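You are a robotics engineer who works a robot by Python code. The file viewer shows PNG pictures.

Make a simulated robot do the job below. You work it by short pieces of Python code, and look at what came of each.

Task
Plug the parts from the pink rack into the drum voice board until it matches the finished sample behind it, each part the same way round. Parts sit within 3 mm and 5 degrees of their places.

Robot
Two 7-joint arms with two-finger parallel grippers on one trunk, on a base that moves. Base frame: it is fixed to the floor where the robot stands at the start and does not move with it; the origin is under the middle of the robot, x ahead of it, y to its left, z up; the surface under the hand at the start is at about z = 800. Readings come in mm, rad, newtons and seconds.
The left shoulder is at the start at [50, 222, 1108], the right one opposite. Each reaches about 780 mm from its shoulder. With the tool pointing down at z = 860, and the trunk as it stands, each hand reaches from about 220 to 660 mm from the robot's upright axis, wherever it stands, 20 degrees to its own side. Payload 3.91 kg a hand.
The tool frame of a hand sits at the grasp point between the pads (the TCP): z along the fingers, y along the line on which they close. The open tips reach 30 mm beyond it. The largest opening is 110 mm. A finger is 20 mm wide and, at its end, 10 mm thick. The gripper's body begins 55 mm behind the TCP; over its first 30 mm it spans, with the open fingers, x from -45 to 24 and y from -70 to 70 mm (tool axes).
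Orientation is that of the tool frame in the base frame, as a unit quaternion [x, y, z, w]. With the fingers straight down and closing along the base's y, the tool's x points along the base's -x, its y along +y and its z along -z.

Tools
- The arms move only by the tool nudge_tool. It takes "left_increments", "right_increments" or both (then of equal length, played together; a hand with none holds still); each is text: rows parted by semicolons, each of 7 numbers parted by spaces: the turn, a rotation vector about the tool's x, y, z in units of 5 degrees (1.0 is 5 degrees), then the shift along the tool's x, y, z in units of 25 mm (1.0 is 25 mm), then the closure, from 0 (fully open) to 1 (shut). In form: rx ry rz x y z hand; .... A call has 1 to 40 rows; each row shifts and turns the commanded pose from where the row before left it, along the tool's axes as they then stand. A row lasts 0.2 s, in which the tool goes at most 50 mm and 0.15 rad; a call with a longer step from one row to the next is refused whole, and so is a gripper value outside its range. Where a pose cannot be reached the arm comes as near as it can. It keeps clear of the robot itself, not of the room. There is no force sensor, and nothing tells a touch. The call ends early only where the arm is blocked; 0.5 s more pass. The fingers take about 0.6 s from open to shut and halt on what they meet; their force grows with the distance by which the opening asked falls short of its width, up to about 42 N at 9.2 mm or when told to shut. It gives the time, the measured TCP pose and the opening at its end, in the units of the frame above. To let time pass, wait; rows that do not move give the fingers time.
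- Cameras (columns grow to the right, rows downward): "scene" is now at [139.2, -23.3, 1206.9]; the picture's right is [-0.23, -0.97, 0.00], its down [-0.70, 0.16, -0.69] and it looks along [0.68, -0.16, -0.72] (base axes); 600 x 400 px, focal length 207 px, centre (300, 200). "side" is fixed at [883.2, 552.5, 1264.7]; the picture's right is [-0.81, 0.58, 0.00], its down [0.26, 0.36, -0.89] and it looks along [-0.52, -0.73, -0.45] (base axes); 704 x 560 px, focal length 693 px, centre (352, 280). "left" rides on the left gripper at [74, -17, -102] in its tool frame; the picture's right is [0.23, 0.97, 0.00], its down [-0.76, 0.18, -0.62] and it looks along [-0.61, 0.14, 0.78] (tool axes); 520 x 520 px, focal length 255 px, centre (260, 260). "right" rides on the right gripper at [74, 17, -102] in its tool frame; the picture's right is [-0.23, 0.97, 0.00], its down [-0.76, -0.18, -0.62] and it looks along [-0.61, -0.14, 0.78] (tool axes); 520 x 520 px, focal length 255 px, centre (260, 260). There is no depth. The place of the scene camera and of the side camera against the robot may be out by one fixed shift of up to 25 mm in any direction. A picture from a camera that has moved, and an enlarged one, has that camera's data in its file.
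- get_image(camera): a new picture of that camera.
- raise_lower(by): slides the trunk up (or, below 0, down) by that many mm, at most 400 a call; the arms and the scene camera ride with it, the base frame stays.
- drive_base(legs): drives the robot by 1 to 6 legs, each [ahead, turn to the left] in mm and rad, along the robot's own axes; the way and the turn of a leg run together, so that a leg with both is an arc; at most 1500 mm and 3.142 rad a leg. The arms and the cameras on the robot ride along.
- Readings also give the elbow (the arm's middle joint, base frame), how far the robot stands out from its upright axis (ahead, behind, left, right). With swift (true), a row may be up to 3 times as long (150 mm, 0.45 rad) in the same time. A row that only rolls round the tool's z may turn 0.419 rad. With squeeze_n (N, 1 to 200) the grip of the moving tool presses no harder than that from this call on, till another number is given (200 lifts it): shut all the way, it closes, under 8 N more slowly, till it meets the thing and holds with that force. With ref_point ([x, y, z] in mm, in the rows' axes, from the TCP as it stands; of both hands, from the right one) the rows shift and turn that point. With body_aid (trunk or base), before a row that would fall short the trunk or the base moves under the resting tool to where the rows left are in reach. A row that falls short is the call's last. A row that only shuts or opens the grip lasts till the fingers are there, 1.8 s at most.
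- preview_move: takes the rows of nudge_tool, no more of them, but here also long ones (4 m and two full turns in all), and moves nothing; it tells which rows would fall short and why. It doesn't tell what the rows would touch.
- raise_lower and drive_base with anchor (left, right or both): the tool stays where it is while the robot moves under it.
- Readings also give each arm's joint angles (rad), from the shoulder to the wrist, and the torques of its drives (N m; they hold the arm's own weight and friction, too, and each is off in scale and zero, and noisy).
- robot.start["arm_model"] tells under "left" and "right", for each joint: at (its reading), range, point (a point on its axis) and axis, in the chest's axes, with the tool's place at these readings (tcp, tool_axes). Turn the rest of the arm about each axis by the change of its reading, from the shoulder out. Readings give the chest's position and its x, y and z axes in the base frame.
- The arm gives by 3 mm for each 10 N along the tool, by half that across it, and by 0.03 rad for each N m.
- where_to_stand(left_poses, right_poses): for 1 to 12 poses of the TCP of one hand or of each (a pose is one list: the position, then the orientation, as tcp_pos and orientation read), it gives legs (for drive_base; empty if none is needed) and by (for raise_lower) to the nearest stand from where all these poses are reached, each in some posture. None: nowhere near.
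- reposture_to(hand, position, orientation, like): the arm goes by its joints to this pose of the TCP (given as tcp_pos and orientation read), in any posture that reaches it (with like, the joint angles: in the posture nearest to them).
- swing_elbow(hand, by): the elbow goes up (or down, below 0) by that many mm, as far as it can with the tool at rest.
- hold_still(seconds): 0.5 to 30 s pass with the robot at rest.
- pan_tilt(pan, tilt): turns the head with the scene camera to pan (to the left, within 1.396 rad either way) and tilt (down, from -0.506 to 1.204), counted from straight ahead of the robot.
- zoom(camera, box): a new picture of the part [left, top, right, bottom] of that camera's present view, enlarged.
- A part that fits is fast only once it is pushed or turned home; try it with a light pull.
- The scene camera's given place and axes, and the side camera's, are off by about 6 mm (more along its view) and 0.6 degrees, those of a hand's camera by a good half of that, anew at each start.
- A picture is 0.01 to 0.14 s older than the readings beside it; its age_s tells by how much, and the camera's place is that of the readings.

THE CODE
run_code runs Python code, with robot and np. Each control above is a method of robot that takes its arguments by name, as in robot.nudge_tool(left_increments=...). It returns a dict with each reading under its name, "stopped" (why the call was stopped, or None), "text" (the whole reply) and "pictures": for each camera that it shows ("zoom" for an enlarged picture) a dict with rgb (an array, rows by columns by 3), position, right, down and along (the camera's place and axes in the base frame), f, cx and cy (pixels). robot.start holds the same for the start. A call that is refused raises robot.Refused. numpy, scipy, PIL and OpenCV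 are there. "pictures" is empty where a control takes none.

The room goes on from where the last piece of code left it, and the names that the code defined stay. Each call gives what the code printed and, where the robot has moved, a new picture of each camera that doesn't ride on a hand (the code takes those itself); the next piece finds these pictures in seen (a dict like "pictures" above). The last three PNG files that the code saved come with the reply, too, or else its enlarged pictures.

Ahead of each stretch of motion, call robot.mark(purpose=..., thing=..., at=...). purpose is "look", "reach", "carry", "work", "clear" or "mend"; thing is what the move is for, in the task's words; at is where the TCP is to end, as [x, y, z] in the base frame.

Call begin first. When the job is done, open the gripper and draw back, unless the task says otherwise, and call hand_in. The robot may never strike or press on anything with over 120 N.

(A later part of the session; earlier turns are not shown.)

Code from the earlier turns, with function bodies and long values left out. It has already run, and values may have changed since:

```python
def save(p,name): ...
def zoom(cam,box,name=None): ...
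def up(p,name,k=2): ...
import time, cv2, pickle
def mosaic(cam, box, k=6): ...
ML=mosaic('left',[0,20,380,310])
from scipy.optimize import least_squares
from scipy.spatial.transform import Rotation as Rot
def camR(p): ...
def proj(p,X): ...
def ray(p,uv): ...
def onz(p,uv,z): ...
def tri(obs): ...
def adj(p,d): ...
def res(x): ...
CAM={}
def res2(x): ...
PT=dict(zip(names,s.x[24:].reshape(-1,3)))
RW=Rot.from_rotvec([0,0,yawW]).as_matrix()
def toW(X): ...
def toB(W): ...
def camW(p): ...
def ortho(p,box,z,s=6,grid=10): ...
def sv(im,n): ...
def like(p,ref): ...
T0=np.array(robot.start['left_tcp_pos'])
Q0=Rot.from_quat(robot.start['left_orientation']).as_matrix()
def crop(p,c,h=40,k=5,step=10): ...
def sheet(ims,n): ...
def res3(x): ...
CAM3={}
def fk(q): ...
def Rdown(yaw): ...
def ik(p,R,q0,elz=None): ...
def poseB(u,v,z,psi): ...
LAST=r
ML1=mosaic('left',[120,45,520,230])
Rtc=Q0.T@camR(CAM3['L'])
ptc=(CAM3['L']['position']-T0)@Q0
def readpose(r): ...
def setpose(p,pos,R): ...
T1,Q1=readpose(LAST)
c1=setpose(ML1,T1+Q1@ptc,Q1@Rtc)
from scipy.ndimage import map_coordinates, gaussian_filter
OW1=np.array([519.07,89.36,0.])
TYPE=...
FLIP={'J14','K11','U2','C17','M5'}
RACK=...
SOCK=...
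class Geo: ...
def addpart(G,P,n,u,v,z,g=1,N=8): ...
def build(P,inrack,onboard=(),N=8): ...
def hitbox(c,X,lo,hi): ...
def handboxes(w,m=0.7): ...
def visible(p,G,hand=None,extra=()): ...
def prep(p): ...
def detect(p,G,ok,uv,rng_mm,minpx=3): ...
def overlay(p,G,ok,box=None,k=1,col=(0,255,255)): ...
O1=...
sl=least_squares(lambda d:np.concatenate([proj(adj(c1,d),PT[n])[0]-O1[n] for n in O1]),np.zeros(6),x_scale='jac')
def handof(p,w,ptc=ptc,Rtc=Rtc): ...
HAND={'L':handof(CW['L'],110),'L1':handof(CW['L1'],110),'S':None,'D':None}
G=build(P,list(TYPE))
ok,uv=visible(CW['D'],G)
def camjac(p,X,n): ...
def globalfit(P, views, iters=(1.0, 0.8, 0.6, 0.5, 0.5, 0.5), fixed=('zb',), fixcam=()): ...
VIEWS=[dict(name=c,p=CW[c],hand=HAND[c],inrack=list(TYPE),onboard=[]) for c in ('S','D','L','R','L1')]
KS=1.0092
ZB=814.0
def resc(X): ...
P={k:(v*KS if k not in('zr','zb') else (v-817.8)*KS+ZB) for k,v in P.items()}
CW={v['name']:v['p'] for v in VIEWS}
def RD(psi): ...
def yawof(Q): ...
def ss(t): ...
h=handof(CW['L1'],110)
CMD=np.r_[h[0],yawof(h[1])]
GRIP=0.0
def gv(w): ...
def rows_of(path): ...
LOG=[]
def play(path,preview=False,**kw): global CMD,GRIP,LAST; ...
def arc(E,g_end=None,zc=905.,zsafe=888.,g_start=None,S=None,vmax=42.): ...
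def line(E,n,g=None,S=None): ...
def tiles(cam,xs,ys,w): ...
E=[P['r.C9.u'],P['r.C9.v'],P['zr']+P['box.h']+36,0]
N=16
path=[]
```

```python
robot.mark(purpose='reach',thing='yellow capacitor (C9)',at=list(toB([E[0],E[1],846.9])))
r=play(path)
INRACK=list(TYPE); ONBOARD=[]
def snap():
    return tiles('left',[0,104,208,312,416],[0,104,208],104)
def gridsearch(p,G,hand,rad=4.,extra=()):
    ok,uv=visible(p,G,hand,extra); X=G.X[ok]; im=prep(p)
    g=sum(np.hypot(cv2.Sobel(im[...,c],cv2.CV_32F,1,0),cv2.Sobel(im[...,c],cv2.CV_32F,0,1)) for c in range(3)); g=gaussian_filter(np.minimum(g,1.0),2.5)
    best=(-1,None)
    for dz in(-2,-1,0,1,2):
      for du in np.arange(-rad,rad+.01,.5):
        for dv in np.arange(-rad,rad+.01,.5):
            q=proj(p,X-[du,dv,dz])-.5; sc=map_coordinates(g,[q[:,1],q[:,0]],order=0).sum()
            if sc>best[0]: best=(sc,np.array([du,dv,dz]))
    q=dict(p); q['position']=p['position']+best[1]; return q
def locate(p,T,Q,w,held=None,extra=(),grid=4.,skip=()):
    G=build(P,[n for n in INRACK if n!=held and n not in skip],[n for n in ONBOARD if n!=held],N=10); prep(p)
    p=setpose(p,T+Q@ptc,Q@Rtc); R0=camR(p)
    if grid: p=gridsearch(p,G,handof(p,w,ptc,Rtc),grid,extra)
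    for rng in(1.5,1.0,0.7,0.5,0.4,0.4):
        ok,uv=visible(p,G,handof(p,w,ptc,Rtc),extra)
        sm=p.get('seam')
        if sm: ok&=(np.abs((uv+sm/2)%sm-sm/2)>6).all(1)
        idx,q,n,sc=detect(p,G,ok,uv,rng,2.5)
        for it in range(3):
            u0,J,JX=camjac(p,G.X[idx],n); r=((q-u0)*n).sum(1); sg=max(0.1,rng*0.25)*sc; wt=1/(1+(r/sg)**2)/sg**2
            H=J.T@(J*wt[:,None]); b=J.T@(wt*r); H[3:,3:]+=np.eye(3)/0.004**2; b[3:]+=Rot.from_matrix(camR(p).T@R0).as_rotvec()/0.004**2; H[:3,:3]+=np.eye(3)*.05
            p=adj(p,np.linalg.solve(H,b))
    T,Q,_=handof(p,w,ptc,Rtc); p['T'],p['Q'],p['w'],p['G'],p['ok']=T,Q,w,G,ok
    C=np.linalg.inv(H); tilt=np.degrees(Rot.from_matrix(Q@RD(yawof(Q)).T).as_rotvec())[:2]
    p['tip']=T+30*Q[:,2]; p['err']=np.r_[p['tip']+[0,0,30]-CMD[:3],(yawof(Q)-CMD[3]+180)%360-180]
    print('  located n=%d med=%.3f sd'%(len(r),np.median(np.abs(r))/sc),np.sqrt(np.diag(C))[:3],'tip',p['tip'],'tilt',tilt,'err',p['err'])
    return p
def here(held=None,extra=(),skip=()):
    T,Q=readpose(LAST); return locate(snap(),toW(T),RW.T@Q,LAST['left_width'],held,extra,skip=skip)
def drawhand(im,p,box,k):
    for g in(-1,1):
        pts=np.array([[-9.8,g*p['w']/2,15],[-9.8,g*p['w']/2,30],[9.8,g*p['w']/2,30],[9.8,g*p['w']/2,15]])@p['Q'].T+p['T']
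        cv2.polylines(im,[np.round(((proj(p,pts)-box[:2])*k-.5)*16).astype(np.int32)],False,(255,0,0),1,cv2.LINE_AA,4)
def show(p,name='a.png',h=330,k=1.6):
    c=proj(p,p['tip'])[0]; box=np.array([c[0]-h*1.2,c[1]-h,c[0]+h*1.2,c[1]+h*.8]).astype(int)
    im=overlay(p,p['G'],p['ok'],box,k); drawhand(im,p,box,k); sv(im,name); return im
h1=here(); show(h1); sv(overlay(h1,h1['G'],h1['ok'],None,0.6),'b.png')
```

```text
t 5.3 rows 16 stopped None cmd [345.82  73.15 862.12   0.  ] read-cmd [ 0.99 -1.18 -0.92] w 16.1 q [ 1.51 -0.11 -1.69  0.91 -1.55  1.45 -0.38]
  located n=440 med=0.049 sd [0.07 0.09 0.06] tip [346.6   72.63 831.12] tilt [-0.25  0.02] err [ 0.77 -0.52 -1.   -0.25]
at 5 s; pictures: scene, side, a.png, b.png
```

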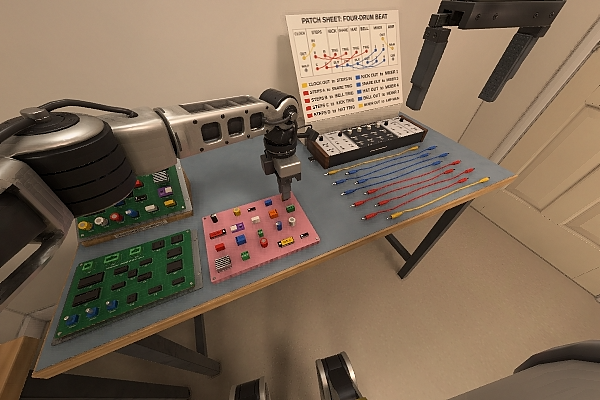

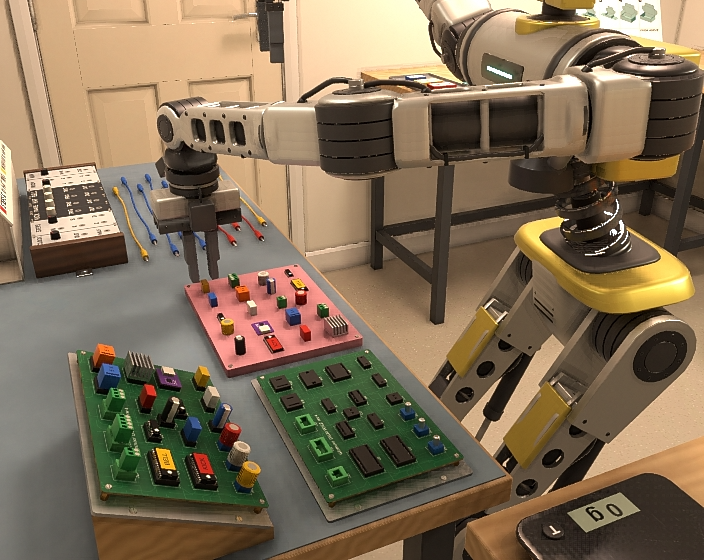

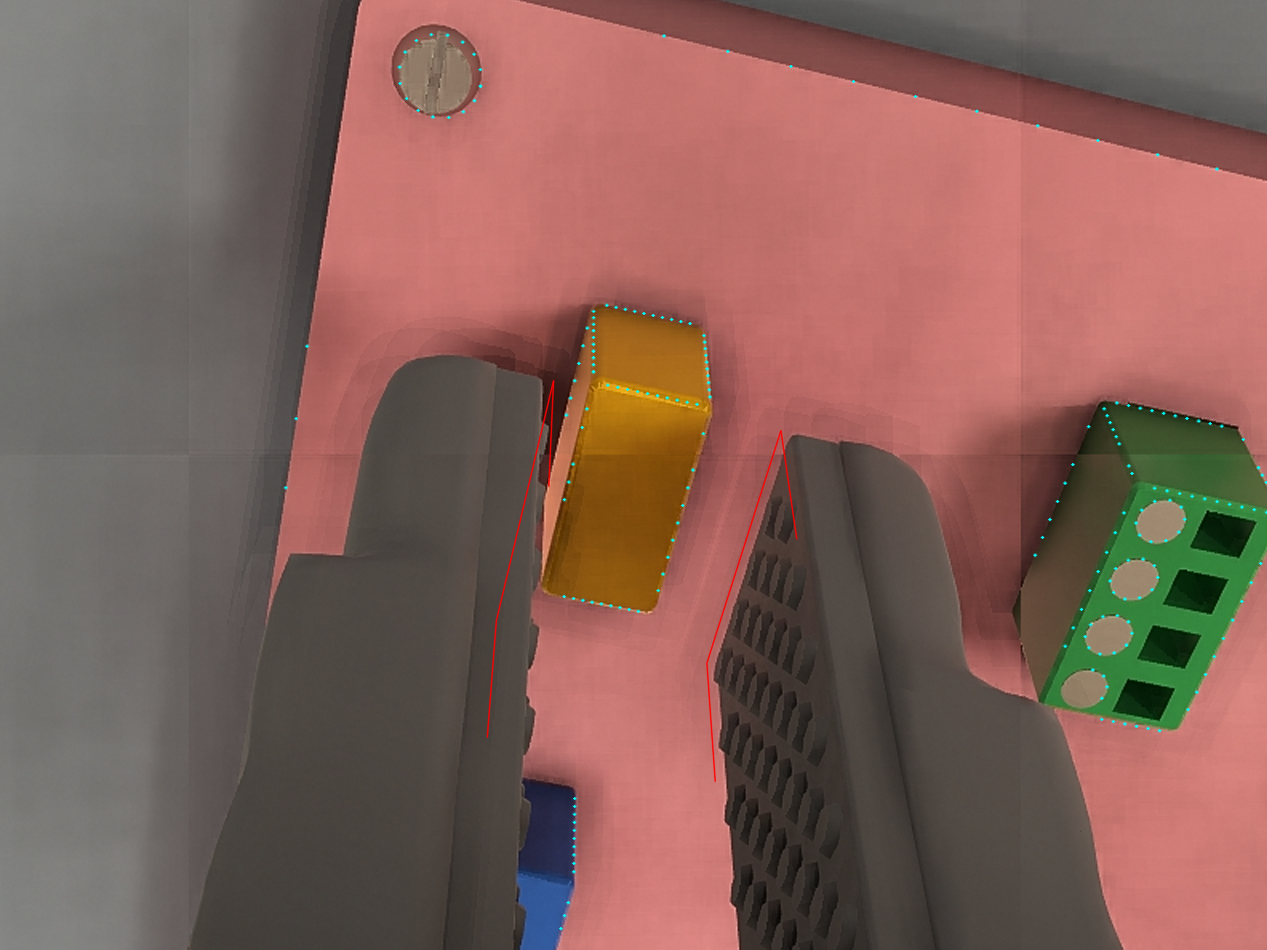

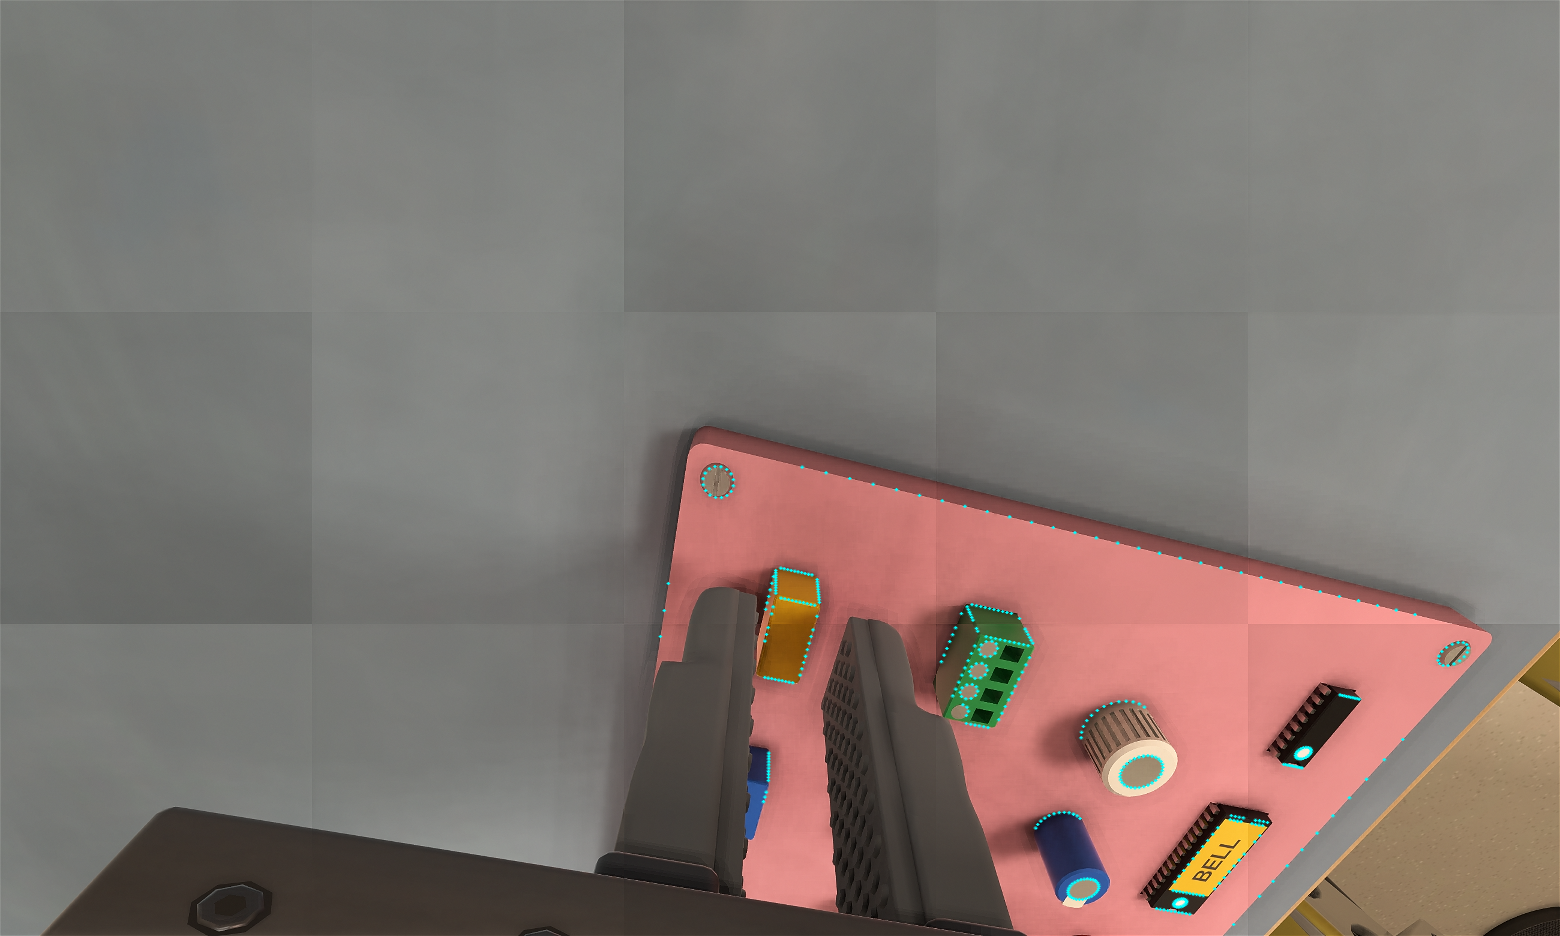

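```python
def partgeo(n,N=14):
    G=Geo(); addpart(G,P,n,0,0,0,1,N); return G.done()
def xf(G0,t,R):
    G=Geo(); G.X=G0.X@R.T+t; G.T=G0.T@R.T; G.N1=G0.N1@R.T; G.N2=G0.N2@R.T; G.kind=G0.kind; G.own=G0.own
    G.boxes=[]
    for (u,v,a,b,z0,z1,o) in G0.boxes:
        c=R@np.array([u,v,0])+t; ab=np.abs(R[:2,:2])@np.array([a,b]); G.boxes.append((c[0],c[1],ab[0],ab[1],z0+t[2],z1+t[2],o))
    return G
def closeup(p):
    c=proj(p,p['tip']+[0,0,3])[0]; k=p['f']/255.4; x=int(round((c[0]-p['cx'])/k+260-43)); y=int(round((c[1]-p['cy'])/k+260-43))
    z=zoom('left',[x,y,x+86,y+86]); q=setpose(z,p['position'],camR(p)); prep(q)
    for a in('T','Q','w','tip'): q[a]=p[a]
    return q
def fitpart(q,n,t,R,sig=(1,1,0.05,0.3,0.3,0.6),hand=True,rngs=(1.0,0.7,0.5,0.4,0.4),extra=(),quiet=False):
    G0=partgeo(n); t0,R0=t.copy(),R.copy(); sig=np.array(sig,float); sig[3:]=np.radians(sig[3:])
    for rng in rngs:
        G=xf(G0,t,R); ok,uv=visible(q,G,(q['T'],q['Q'],q['w']+1.6) if hand else None,extra); idx,e,nn,sc=detect(q,G,ok,uv,rng,2.5)
        for it in range(3):
            X=G0.X[idx]@R.T+t; u0,_,JX=camjac(q,X,nn); J=np.hstack([JX,np.cross(X-t,JX)]); r=((e-u0)*nn).sum(1); sg=max(0.12,rng*.25)*sc; wt=0.15/(1+(r/sg)**2)/sg**2
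            H=J.T@(J*wt[:,None])+np.diag(1/sig**2); b=J.T@(wt*r)+np.r_[t0-t,Rot.from_matrix(R0@R.T).as_rotvec()]/sig**2
            d=np.linalg.solve(H,b); t=t+d[:3]; R=Rot.from_rotvec(d[3:]).as_matrix()@R
    q['G'],q['ok']=xf(G0,t,R),ok
    rv=np.degrees(Rot.from_matrix(R@Rot.from_euler('z',-np.round(yawof(R)/180)*180,degrees=True).as_matrix()).as_rotvec())
    if not quiet: print('  part',n,'n=%d med=%.3f'%(len(r),np.median(np.abs(r))/sc),'t',t,'rot',rv,'sd',np.sqrt(np.diag(np.linalg.inv(H)))[:3])
    return t,R
def Rz(d): return Rot.from_euler('z',d,degrees=True).as_matrix()
def rackpose(n): return np.array([P['r.'+n+'.u'],P['r.'+n+'.v'],P['zr']]),Rz(180 if n in FLIP else 0)
def seat(n): return np.array([P['s.'+n+'.u'],P['s.'+n+'.v'],P['zb']+P[TYPE[n]+'.sh']])
def showq(q,k=1.7):
    im=overlay(q,q['G'],q['ok'],None,k); return im
n='C9'; t,R=rackpose(n)
E=np.r_[t[:2],t[2]+4.5+30,0]-h1['err']
path=line(E,3)+[[*E,GRIP]]+[[*E,1.0]]
r=play(path)
h2=here(held=n); q=closeup(h2); t2,R2=fitpart(q,n,t,R); print('moved in rack',t2-t)
HELD=(h2['Q'].T@(t2-h2['T']),h2['Q'].T@R2); print('in tool',HELD[0])
sv(showq(q),'a.png')
```

```text
t 6.8 rows 5 stopped None cmd [345.05  73.66 847.92   0.25] read-cmd [ 0.5  -0.54  0.08] w 7.5 q [ 1.48 -0.11 -1.7   0.89 -1.56  1.42 -0.38]
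  located n=338 med=0.066 sd [0.07 0.1  0.06] tip [345.29  73.72 817.73] tilt [-0.26 -0.09] err [ 0.24  0.06 -0.18 -0.02]
  part C9 n=31 med=0.134 t [345.43  73.15 812.42] rot [ 0.   -0.06  0.03] sd [0.09 1.   0.05]
moved in rack [-0.4 -0.  -0. ]
in tool [ 0.12  0.55 35.32]
at 7 s; pictures: scene, side, a.png
```

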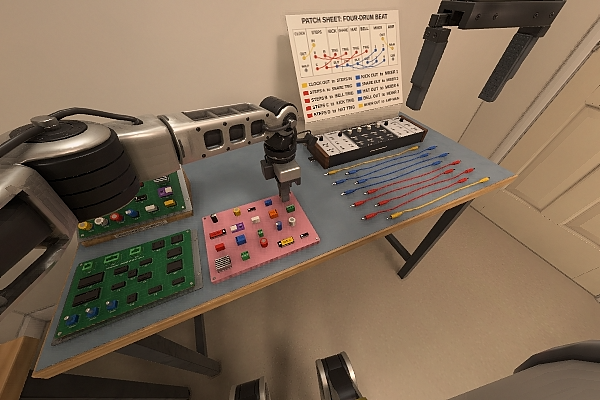

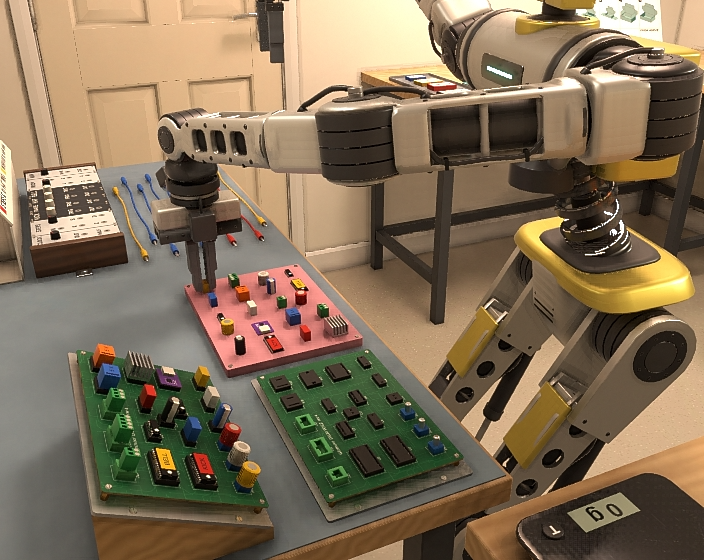

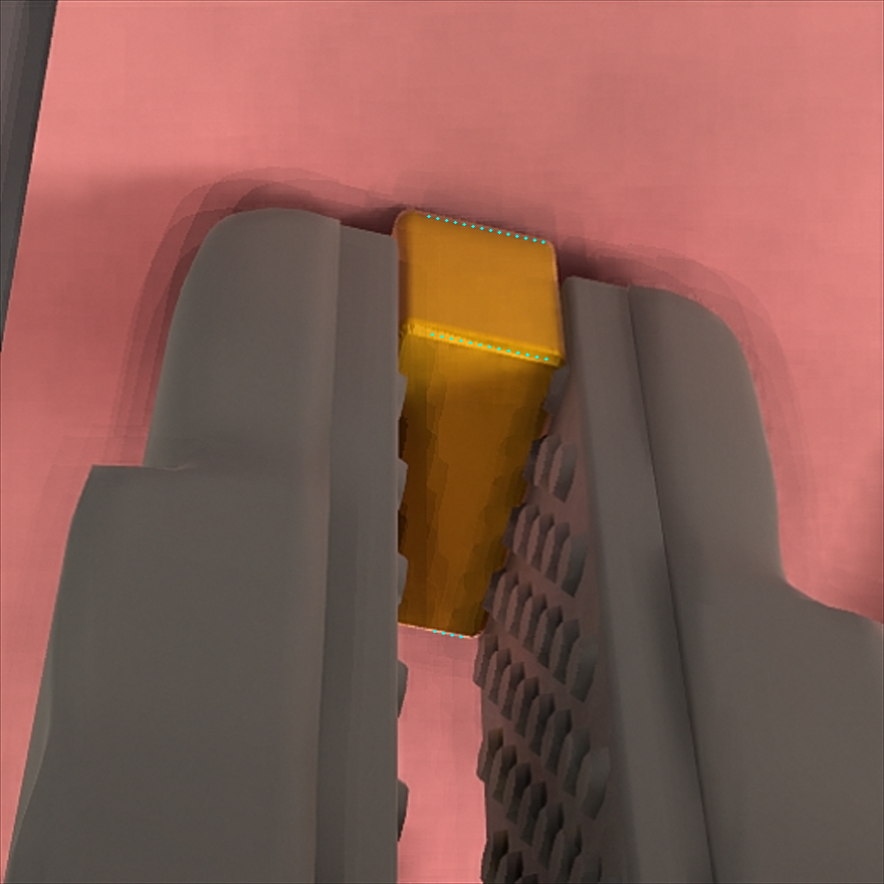

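```python
HELD=(np.array([HELD[0][0],0,HELD[0][2]]),HELD[1])
def cmdfor(n,gap,psi,err):
    Q=RD(psi); T=seat(n)+[0,0,gap]-Q@HELD[0]
    return np.r_[T,psi]-err
def heldbox(n,T,Q):
    return [b[:4]+(b[4]-6,b[5],'held') for b in xf(partgeo(n,2),T+Q@HELD[0],Q@HELD[1]).boxes]
E=cmdfor(n,8.5,0,np.zeros(4))
robot.mark(purpose='carry',thing='yellow capacitor (C9)',at=list(toB(cmdfor(n,0,0,np.zeros(4))[:3])))
r=play(arc(E)); INRACK.remove(n)
T,Q=readpose(LAST); h3=here(held=n,extra=heldbox(n,toW(T),RW.T@Q))
q=closeup(h3); t3,R3=fitpart(q,n,h3['T']+h3['Q']@HELD[0],h3['Q']@HELD[1],sig=(.5,.15,.1,.3,.3,.5)); print('off seat',t3-seat(n),'in tool',h3['Q'].T@(t3-h3['T']))
sv(showq(q),'a.png'); sv(overlay(h3,h3['G'],h3['ok'],None,0.6),'b.png')
def sidezoom(X,name,w=118):
    c=CW['D']; uv=proj(c,X)[0]; k=c['f']/693.1; x=int(round((uv[0]-c['cx'])/k+352-w/2)); hh=int(round(w*560/704)); y=int(round((uv[1]-c['cy'])/k+280-hh/2))
    z=setpose(zoom('side',[x,y,x+w,y+hh]),c['position'],camR(c))
    if name: sv(cv2.resize(z['rgb'][130:430,190:514],None,fx=3,fy=3,interpolation=cv2.INTER_CUBIC),name)
    return z
z=sidezoom(seat(n)+[0,0,6],'c.png')
```

```text
t 10.3 rows 15 stopped None cmd [ 79.71 -51.95 862.78   0.  ] read-cmd [ 2.14 -0.79 -0.98] w 7.5 q [ 1.56  0.91 -1.77  2.21 -1.7   1.41 -0.08]
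  located n=470 med=0.033 sd [0.07 0.06 0.04] tip [ 80.61 -51.35 832.57] tilt [-0.15  0.19] err [ 0.9   0.6  -0.21  0.22]
  part C9 n=32 med=0.038 t [ 80.9  -51.37 827.24] rot [0.12 0.14 0.02] sd [0.09 0.15 0.1 ]
off seat [1.06 0.58 8.28] in tool [ 0.3   0.   35.32]
at 10 s; pictures: scene, side, a.png, b.png, c.png
```

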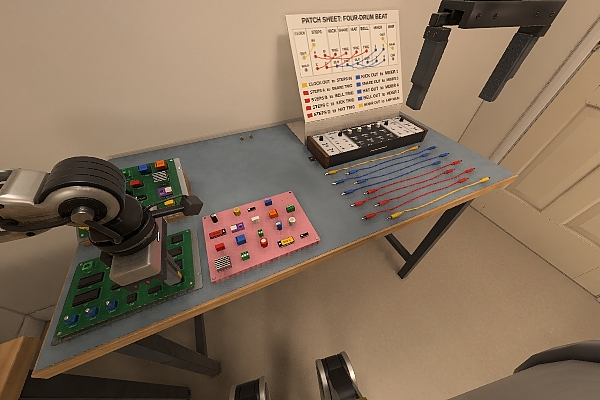

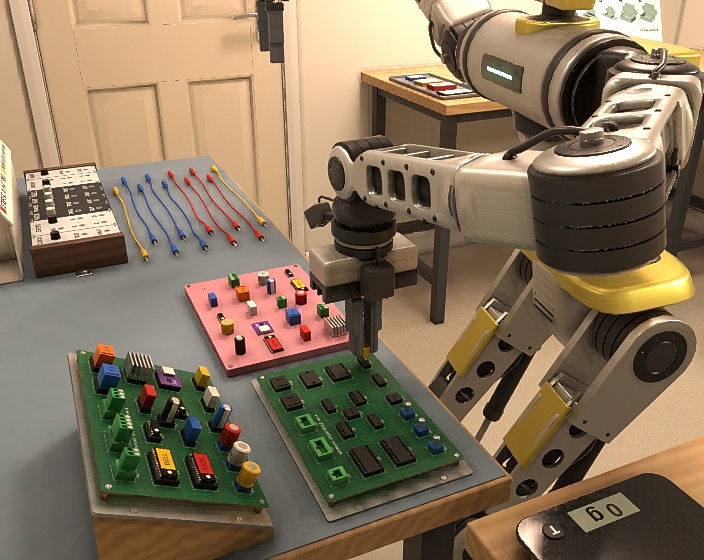

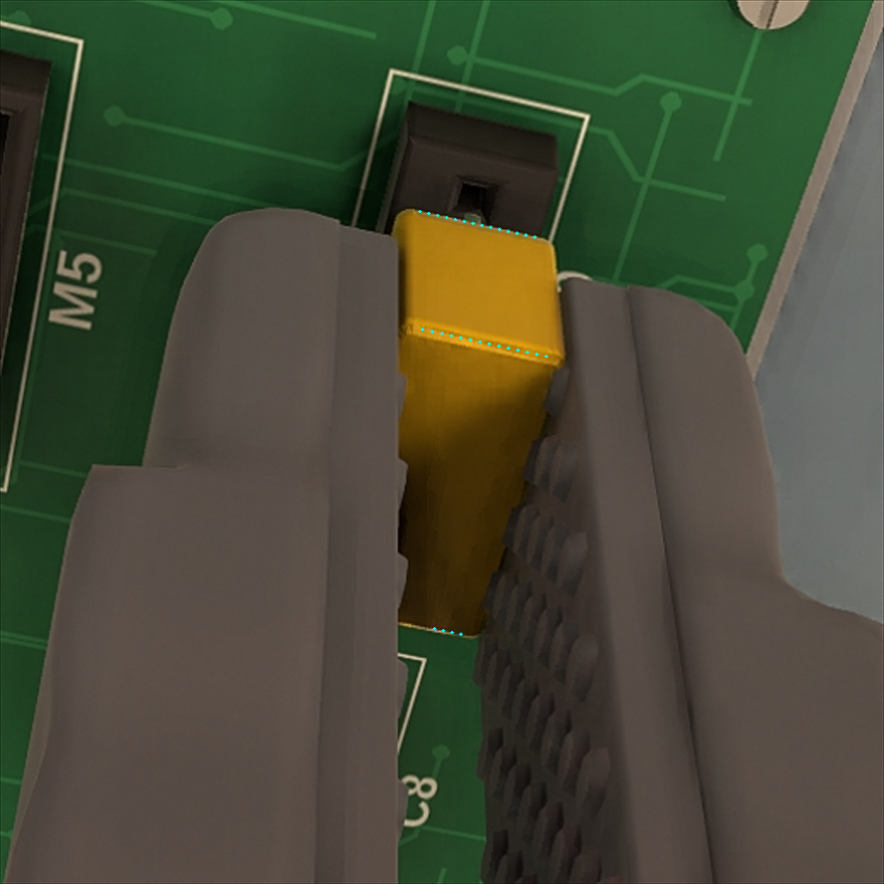

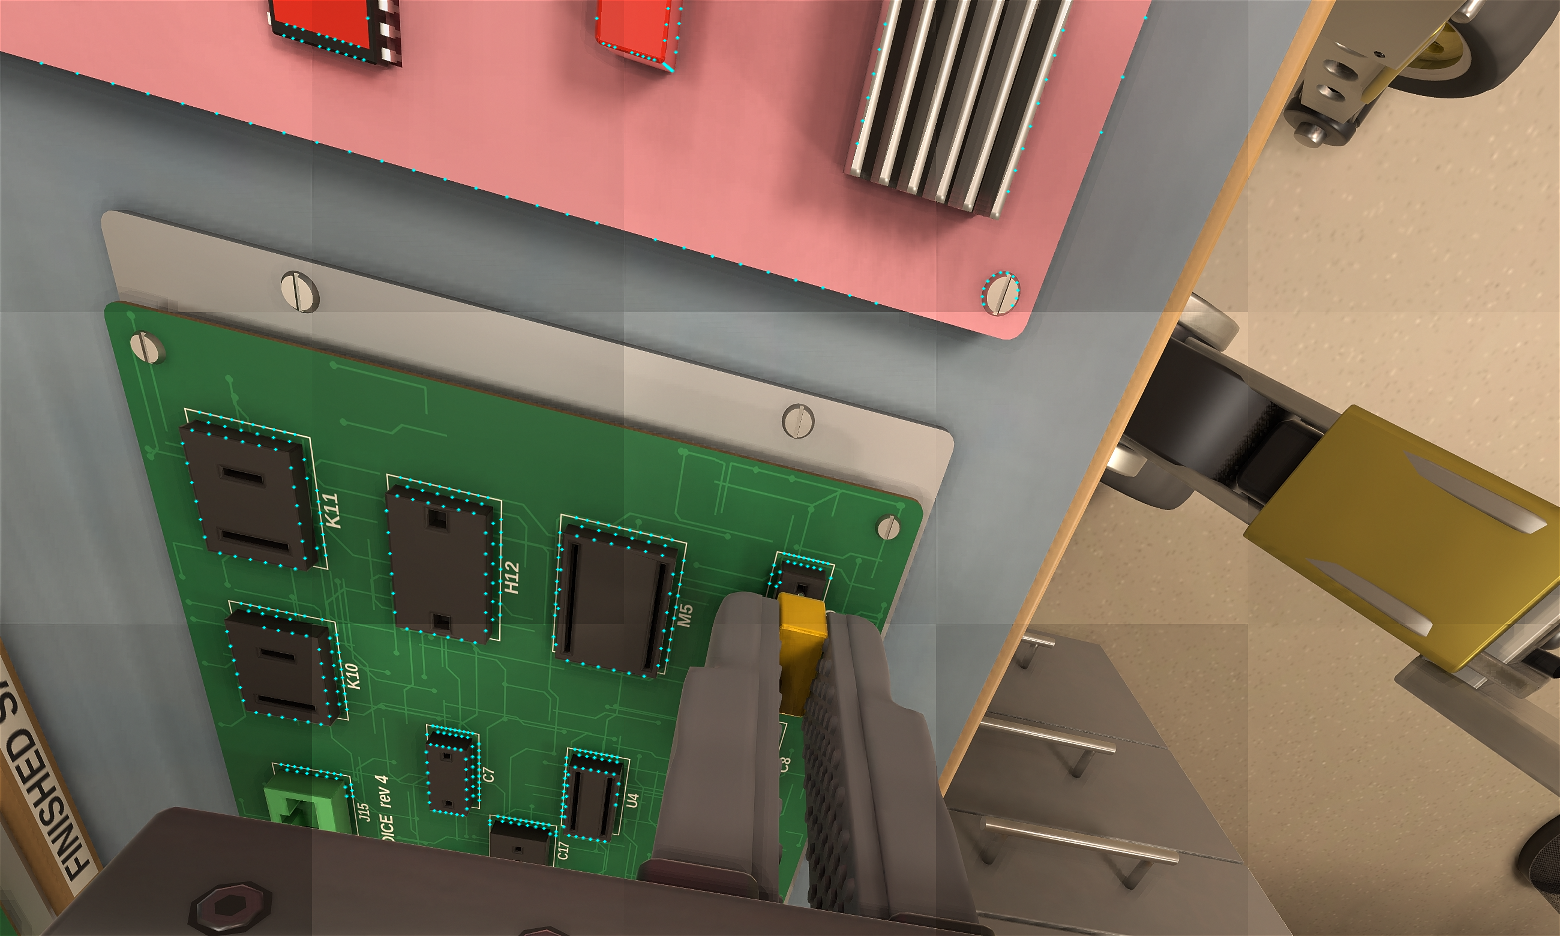

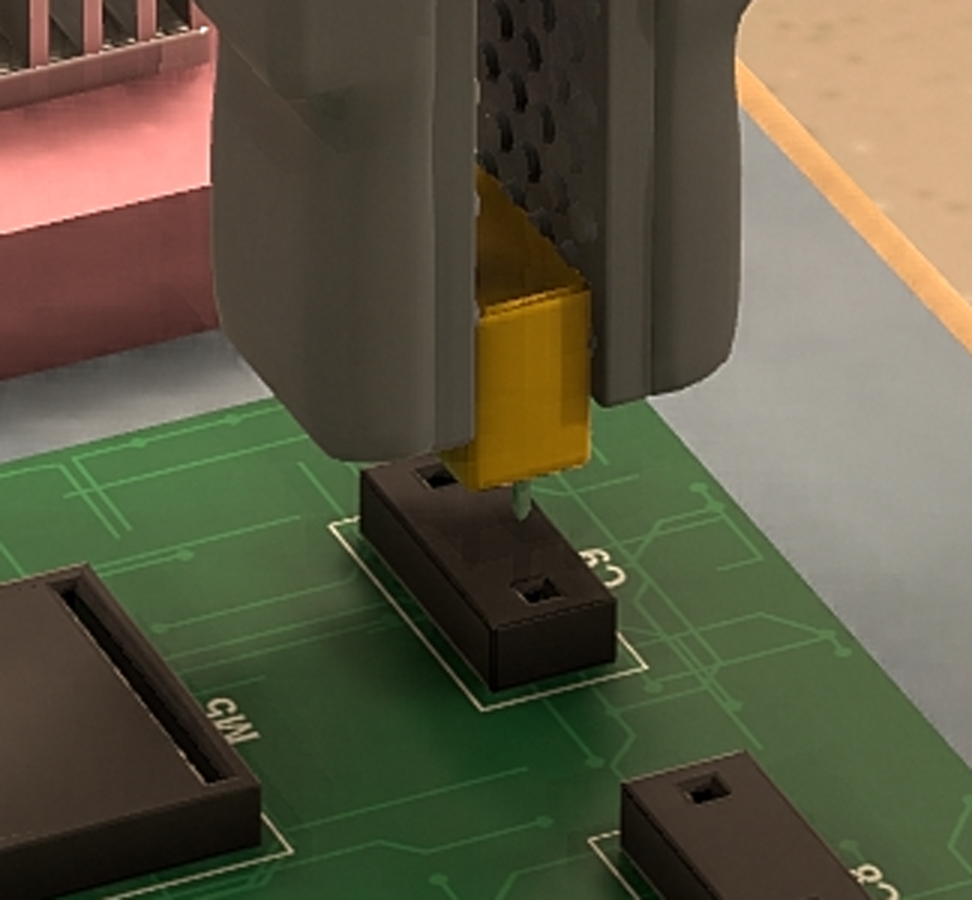

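```python
c=CW['D']; d=ray(z,(363.7,303.7)); X=c['position']+d*(t3[1]-c['position'][1])/d[1]; print('pin tip',X-t3)
d=ray(z,(190+535/3,130+588/3)); X=c['position']+d*(seat(n)[2]-c['position'][2])/d[2]; print('hole',X-seat(n))
HELD=(h3['Q'].T@(t3-h3['T']),h3['Q'].T@R3)
def look(n,sig=(.4,.15,.15,.3,.3,.5),pic=True):
    T,Q=readpose(LAST); h=here(held=n,extra=heldbox(n,toW(T),RW.T@Q)); q=closeup(h)
    t,R=fitpart(q,n,h['T']+h['Q']@HELD[0],h['Q']@HELD[1],sig=sig)
    h['off']=np.r_[t-seat(n),(yawof(R)+90)%180-90]; h['q']=q; h['t'],h['R']=t,R
    print('  OFF SEAT',h['off'],'in tool',h['Q'].T@(t-h['T']))
    if pic:
        z=sidezoom(seat(n)+[0,0,6],None); a=overlay(q,q['G'],q['ok'],(60,40,460,440),1.75); b=cv2.resize(z['rgb'][140:420,212:492],(700,700),interpolation=cv2.INTER_CUBIC)
        sv(np.clip(255*(np.hstack([a,b])/255.)**0.8,0,255).astype(np.uint8),'a.png')
    return h
off=np.r_[t3-seat(n),yawof(R3)]
E=CMD-off+[0,0,3.6,0]
M=CMD-off+[0,0,6.2,0]
r=play([[*M,1.0],[*((M+E)/2),1.0],[*E,1.0]])
h4=look(n)
```

```text
pin tip [-7.38 -0.   -3.46]
hole [-7.22 -0.04  0.  ]
t 11.4 rows 3 stopped None cmd [ 78.65 -52.53 858.09  -0.02] read-cmd [-1.12 -1.53 -1.19] w 7.5 q [ 1.55  0.92 -1.77  2.21 -1.72  1.4  -0.08]
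  located n=444 med=0.034 sd [0.08 0.07 0.05] tip [ 78.72 -52.72 827.57] tilt [-0.13  0.21] err [ 0.07 -0.18 -0.53  0.24]
  part C9 n=32 med=0.038 t [ 79.01 -52.73 822.25] rot [0.14 0.04 0.02] sd [0.11 0.15 0.15]
  OFF SEAT [-0.83 -0.78  3.29  0.02] in tool [ 0.31  0.   35.32]
at 11 s; pictures: scene, side, a.png
```

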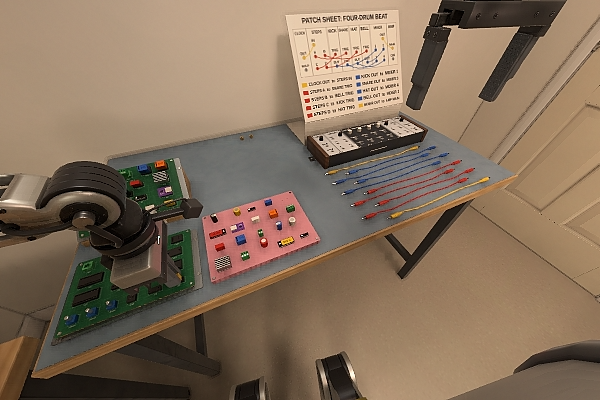

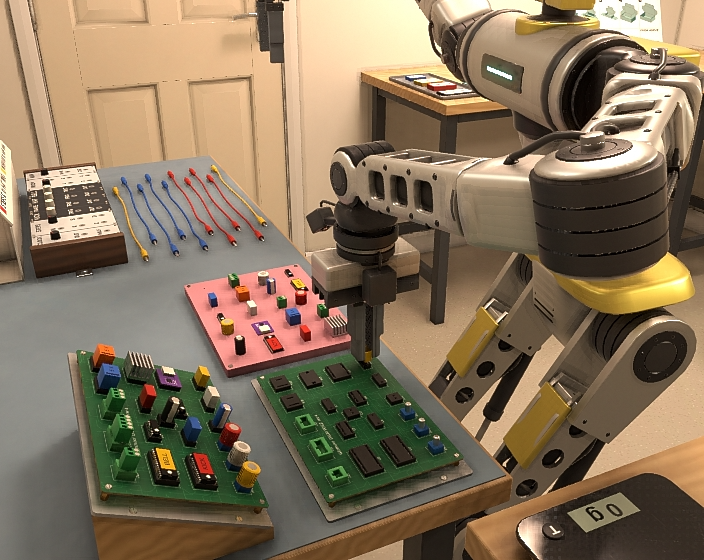

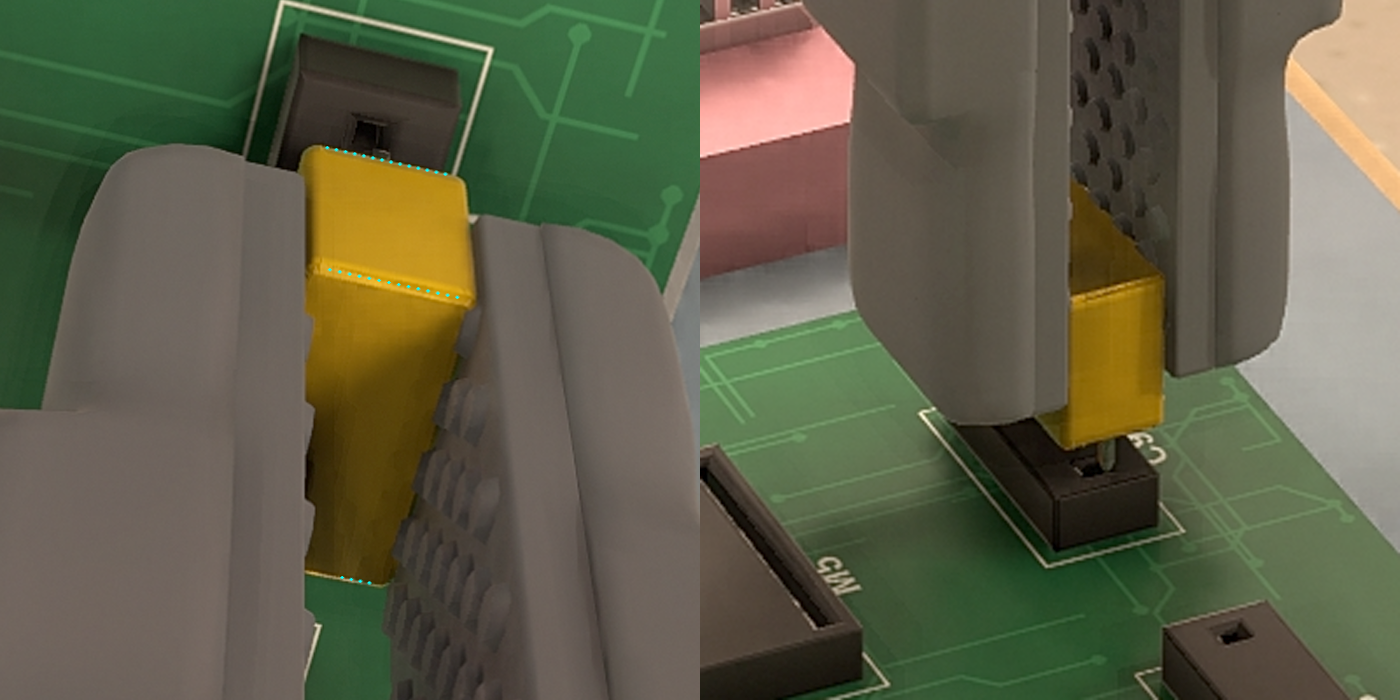

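```python
E=CMD-h4['off']+[0,0,1.6,0]; M=E+[0,0,1.7,0]
r=play([[*M,1.0],[*((M+E)/2),1.0],[*E,1.0]])
h5=look(n)
```

```text
t 12.2 rows 3 stopped None cmd [ 79.48 -51.76 856.4   -0.04] read-cmd [ 0.16 -1.15 -0.1 ] w 7.5 q [ 1.54  0.92 -1.78  2.21 -1.72  1.4  -0.09]
  located n=420 med=0.034 sd [0.08 0.07 0.04] tip [ 79.05 -51.49 826.61] tilt [-0.08  0.2 ] err [-0.42  0.26  0.21  0.27]
  part C9 n=32 med=0.040 t [ 79.35 -51.5  821.29] rot [0.19 0.04 0.02] sd [0.11 0.15 0.15]
  OFF SEAT [-0.49  0.45  2.33  0.02] in tool [ 0.31  0.   35.32]
at 12 s; pictures: scene, side, a.png
```

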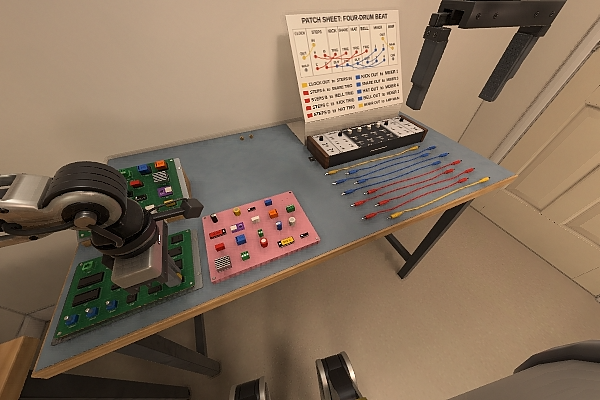

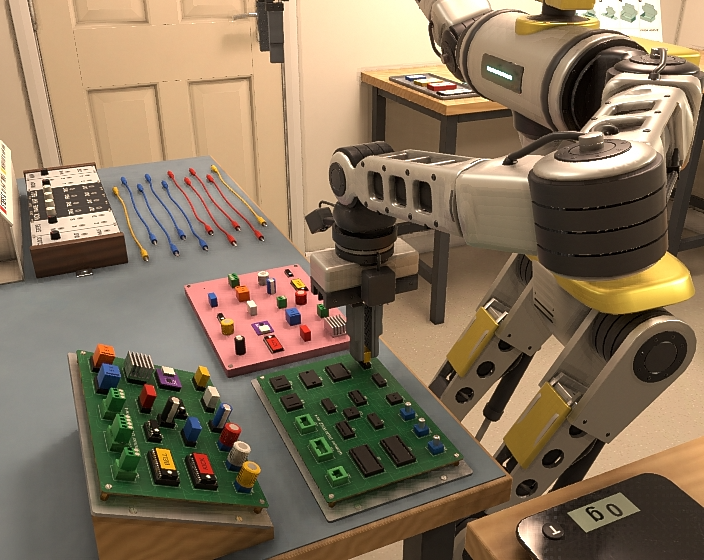

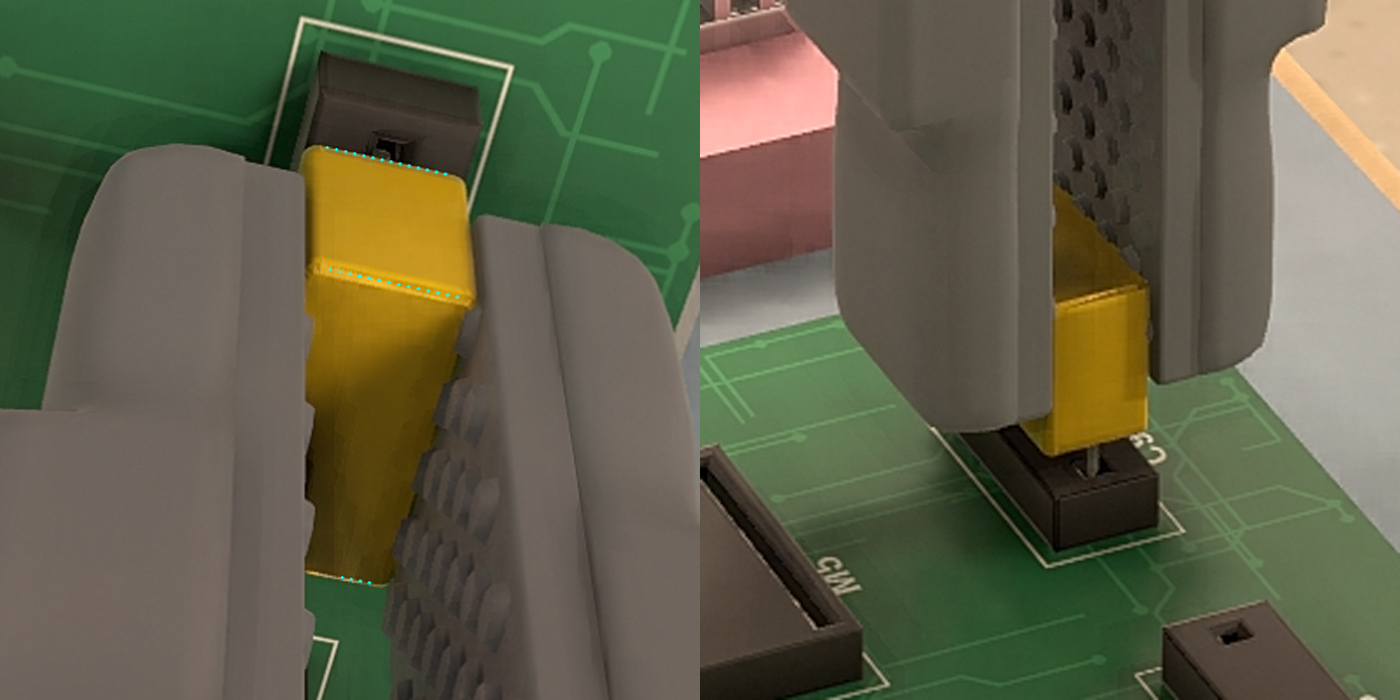

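```python
E=CMD+[0.25,-0.2,-2.1-3.2,0]
r=play(line(E,4))
h6=look(n)
```

```text
t 13.1 rows 4 stopped None cmd [ 79.73 -51.96 851.1   -0.04] read-cmd [-0.64 -1.27  2.6 ] w 7.5 q [ 1.54  0.91 -1.78  2.21 -1.73  1.4  -0.08]
  located n=403 med=0.032 sd [0.08 0.07 0.05] tip [ 79.31 -51.89 823.94] tilt [0.03 0.36] err [-0.42  0.07  2.84  0.27]
  part C9 n=32 med=0.035 t [ 79.57 -51.89 818.62] rot [0.3  0.21 0.03] sd [0.11 0.15 0.15]
  OFF SEAT [-0.26  0.06 -0.34  0.03] in tool [ 0.3   0.   35.32]
at 13 s; pictures: scene, side, a.png
```

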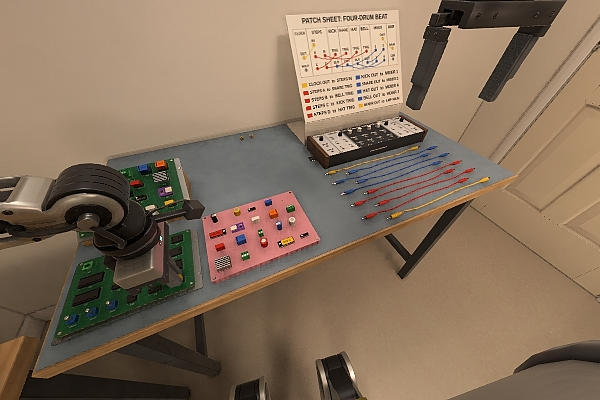

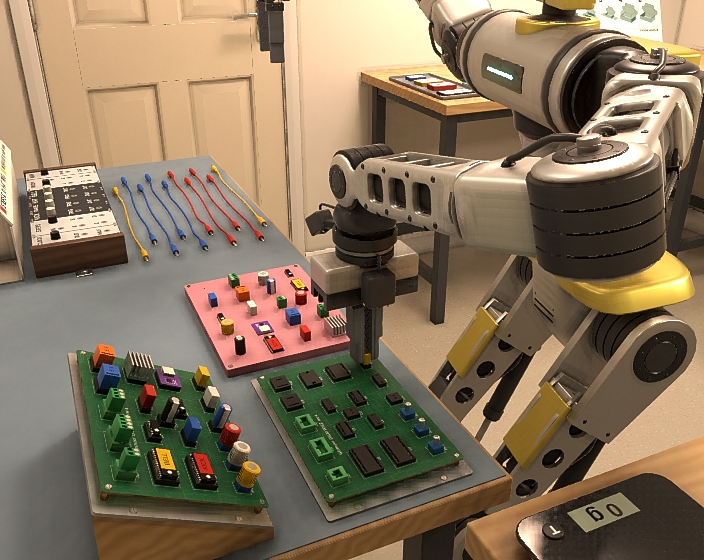

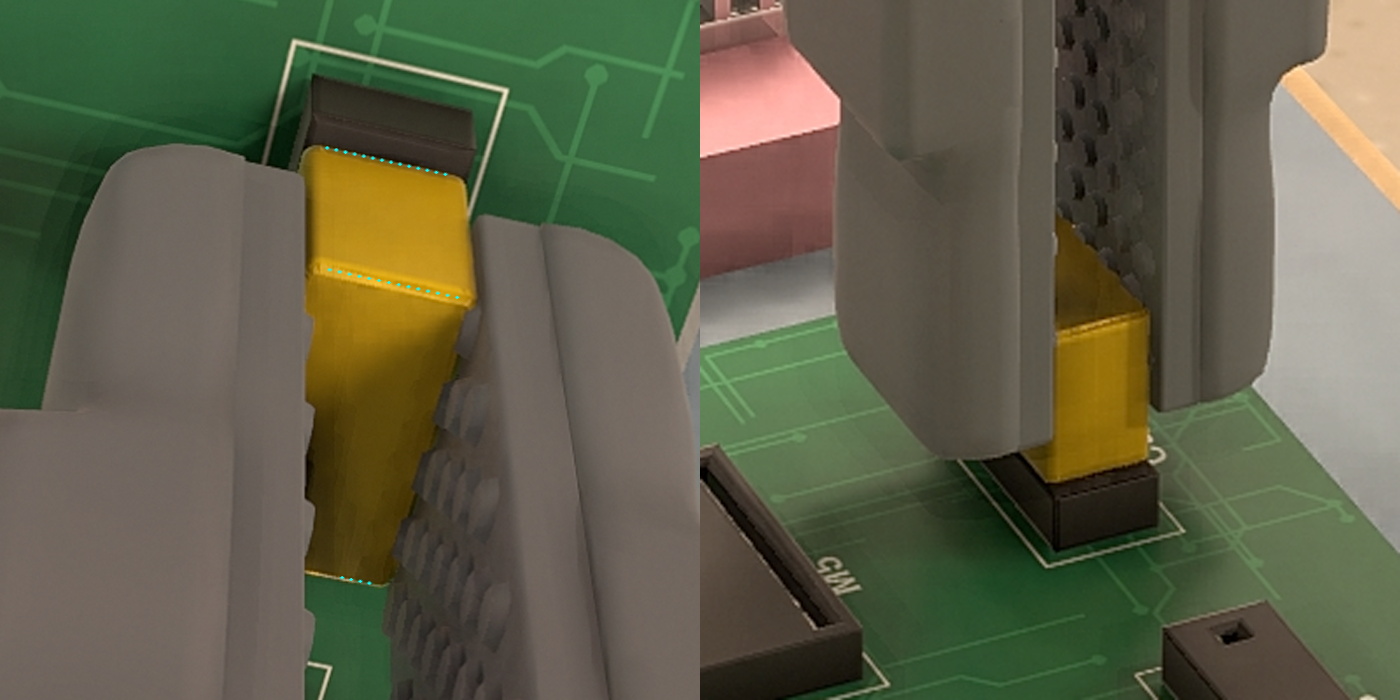

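```python
robot.mark(purpose='work',thing='yellow capacitor (C9), light pull',at=list(toB(h6['T'])))
E=CMD+[0,0,2.84+1.1,0]
r=play(line(E,2))
h7=look(n)
```

```text
t 13.8 rows 2 stopped None cmd [ 79.73 -51.96 855.04  -0.04] read-cmd [-0.56 -1.15 -1.34] w 7.5 q [ 1.54  0.91 -1.78  2.21 -1.73  1.4  -0.08]
  located n=402 med=0.031 sd [0.08 0.07 0.05] tip [ 79.31 -51.89 823.95] tilt [-0.02  0.38] err [-0.42  0.07 -1.09  0.25]
  part C9 n=32 med=0.038 t [ 79.57 -51.89 818.63] rot [0.25 0.21 0.02] sd [0.11 0.15 0.15]
  OFF SEAT [-0.27  0.06 -0.33  0.02] in tool [ 0.29  0.   35.32]
at 14 s; pictures: scene, side, a.png
```

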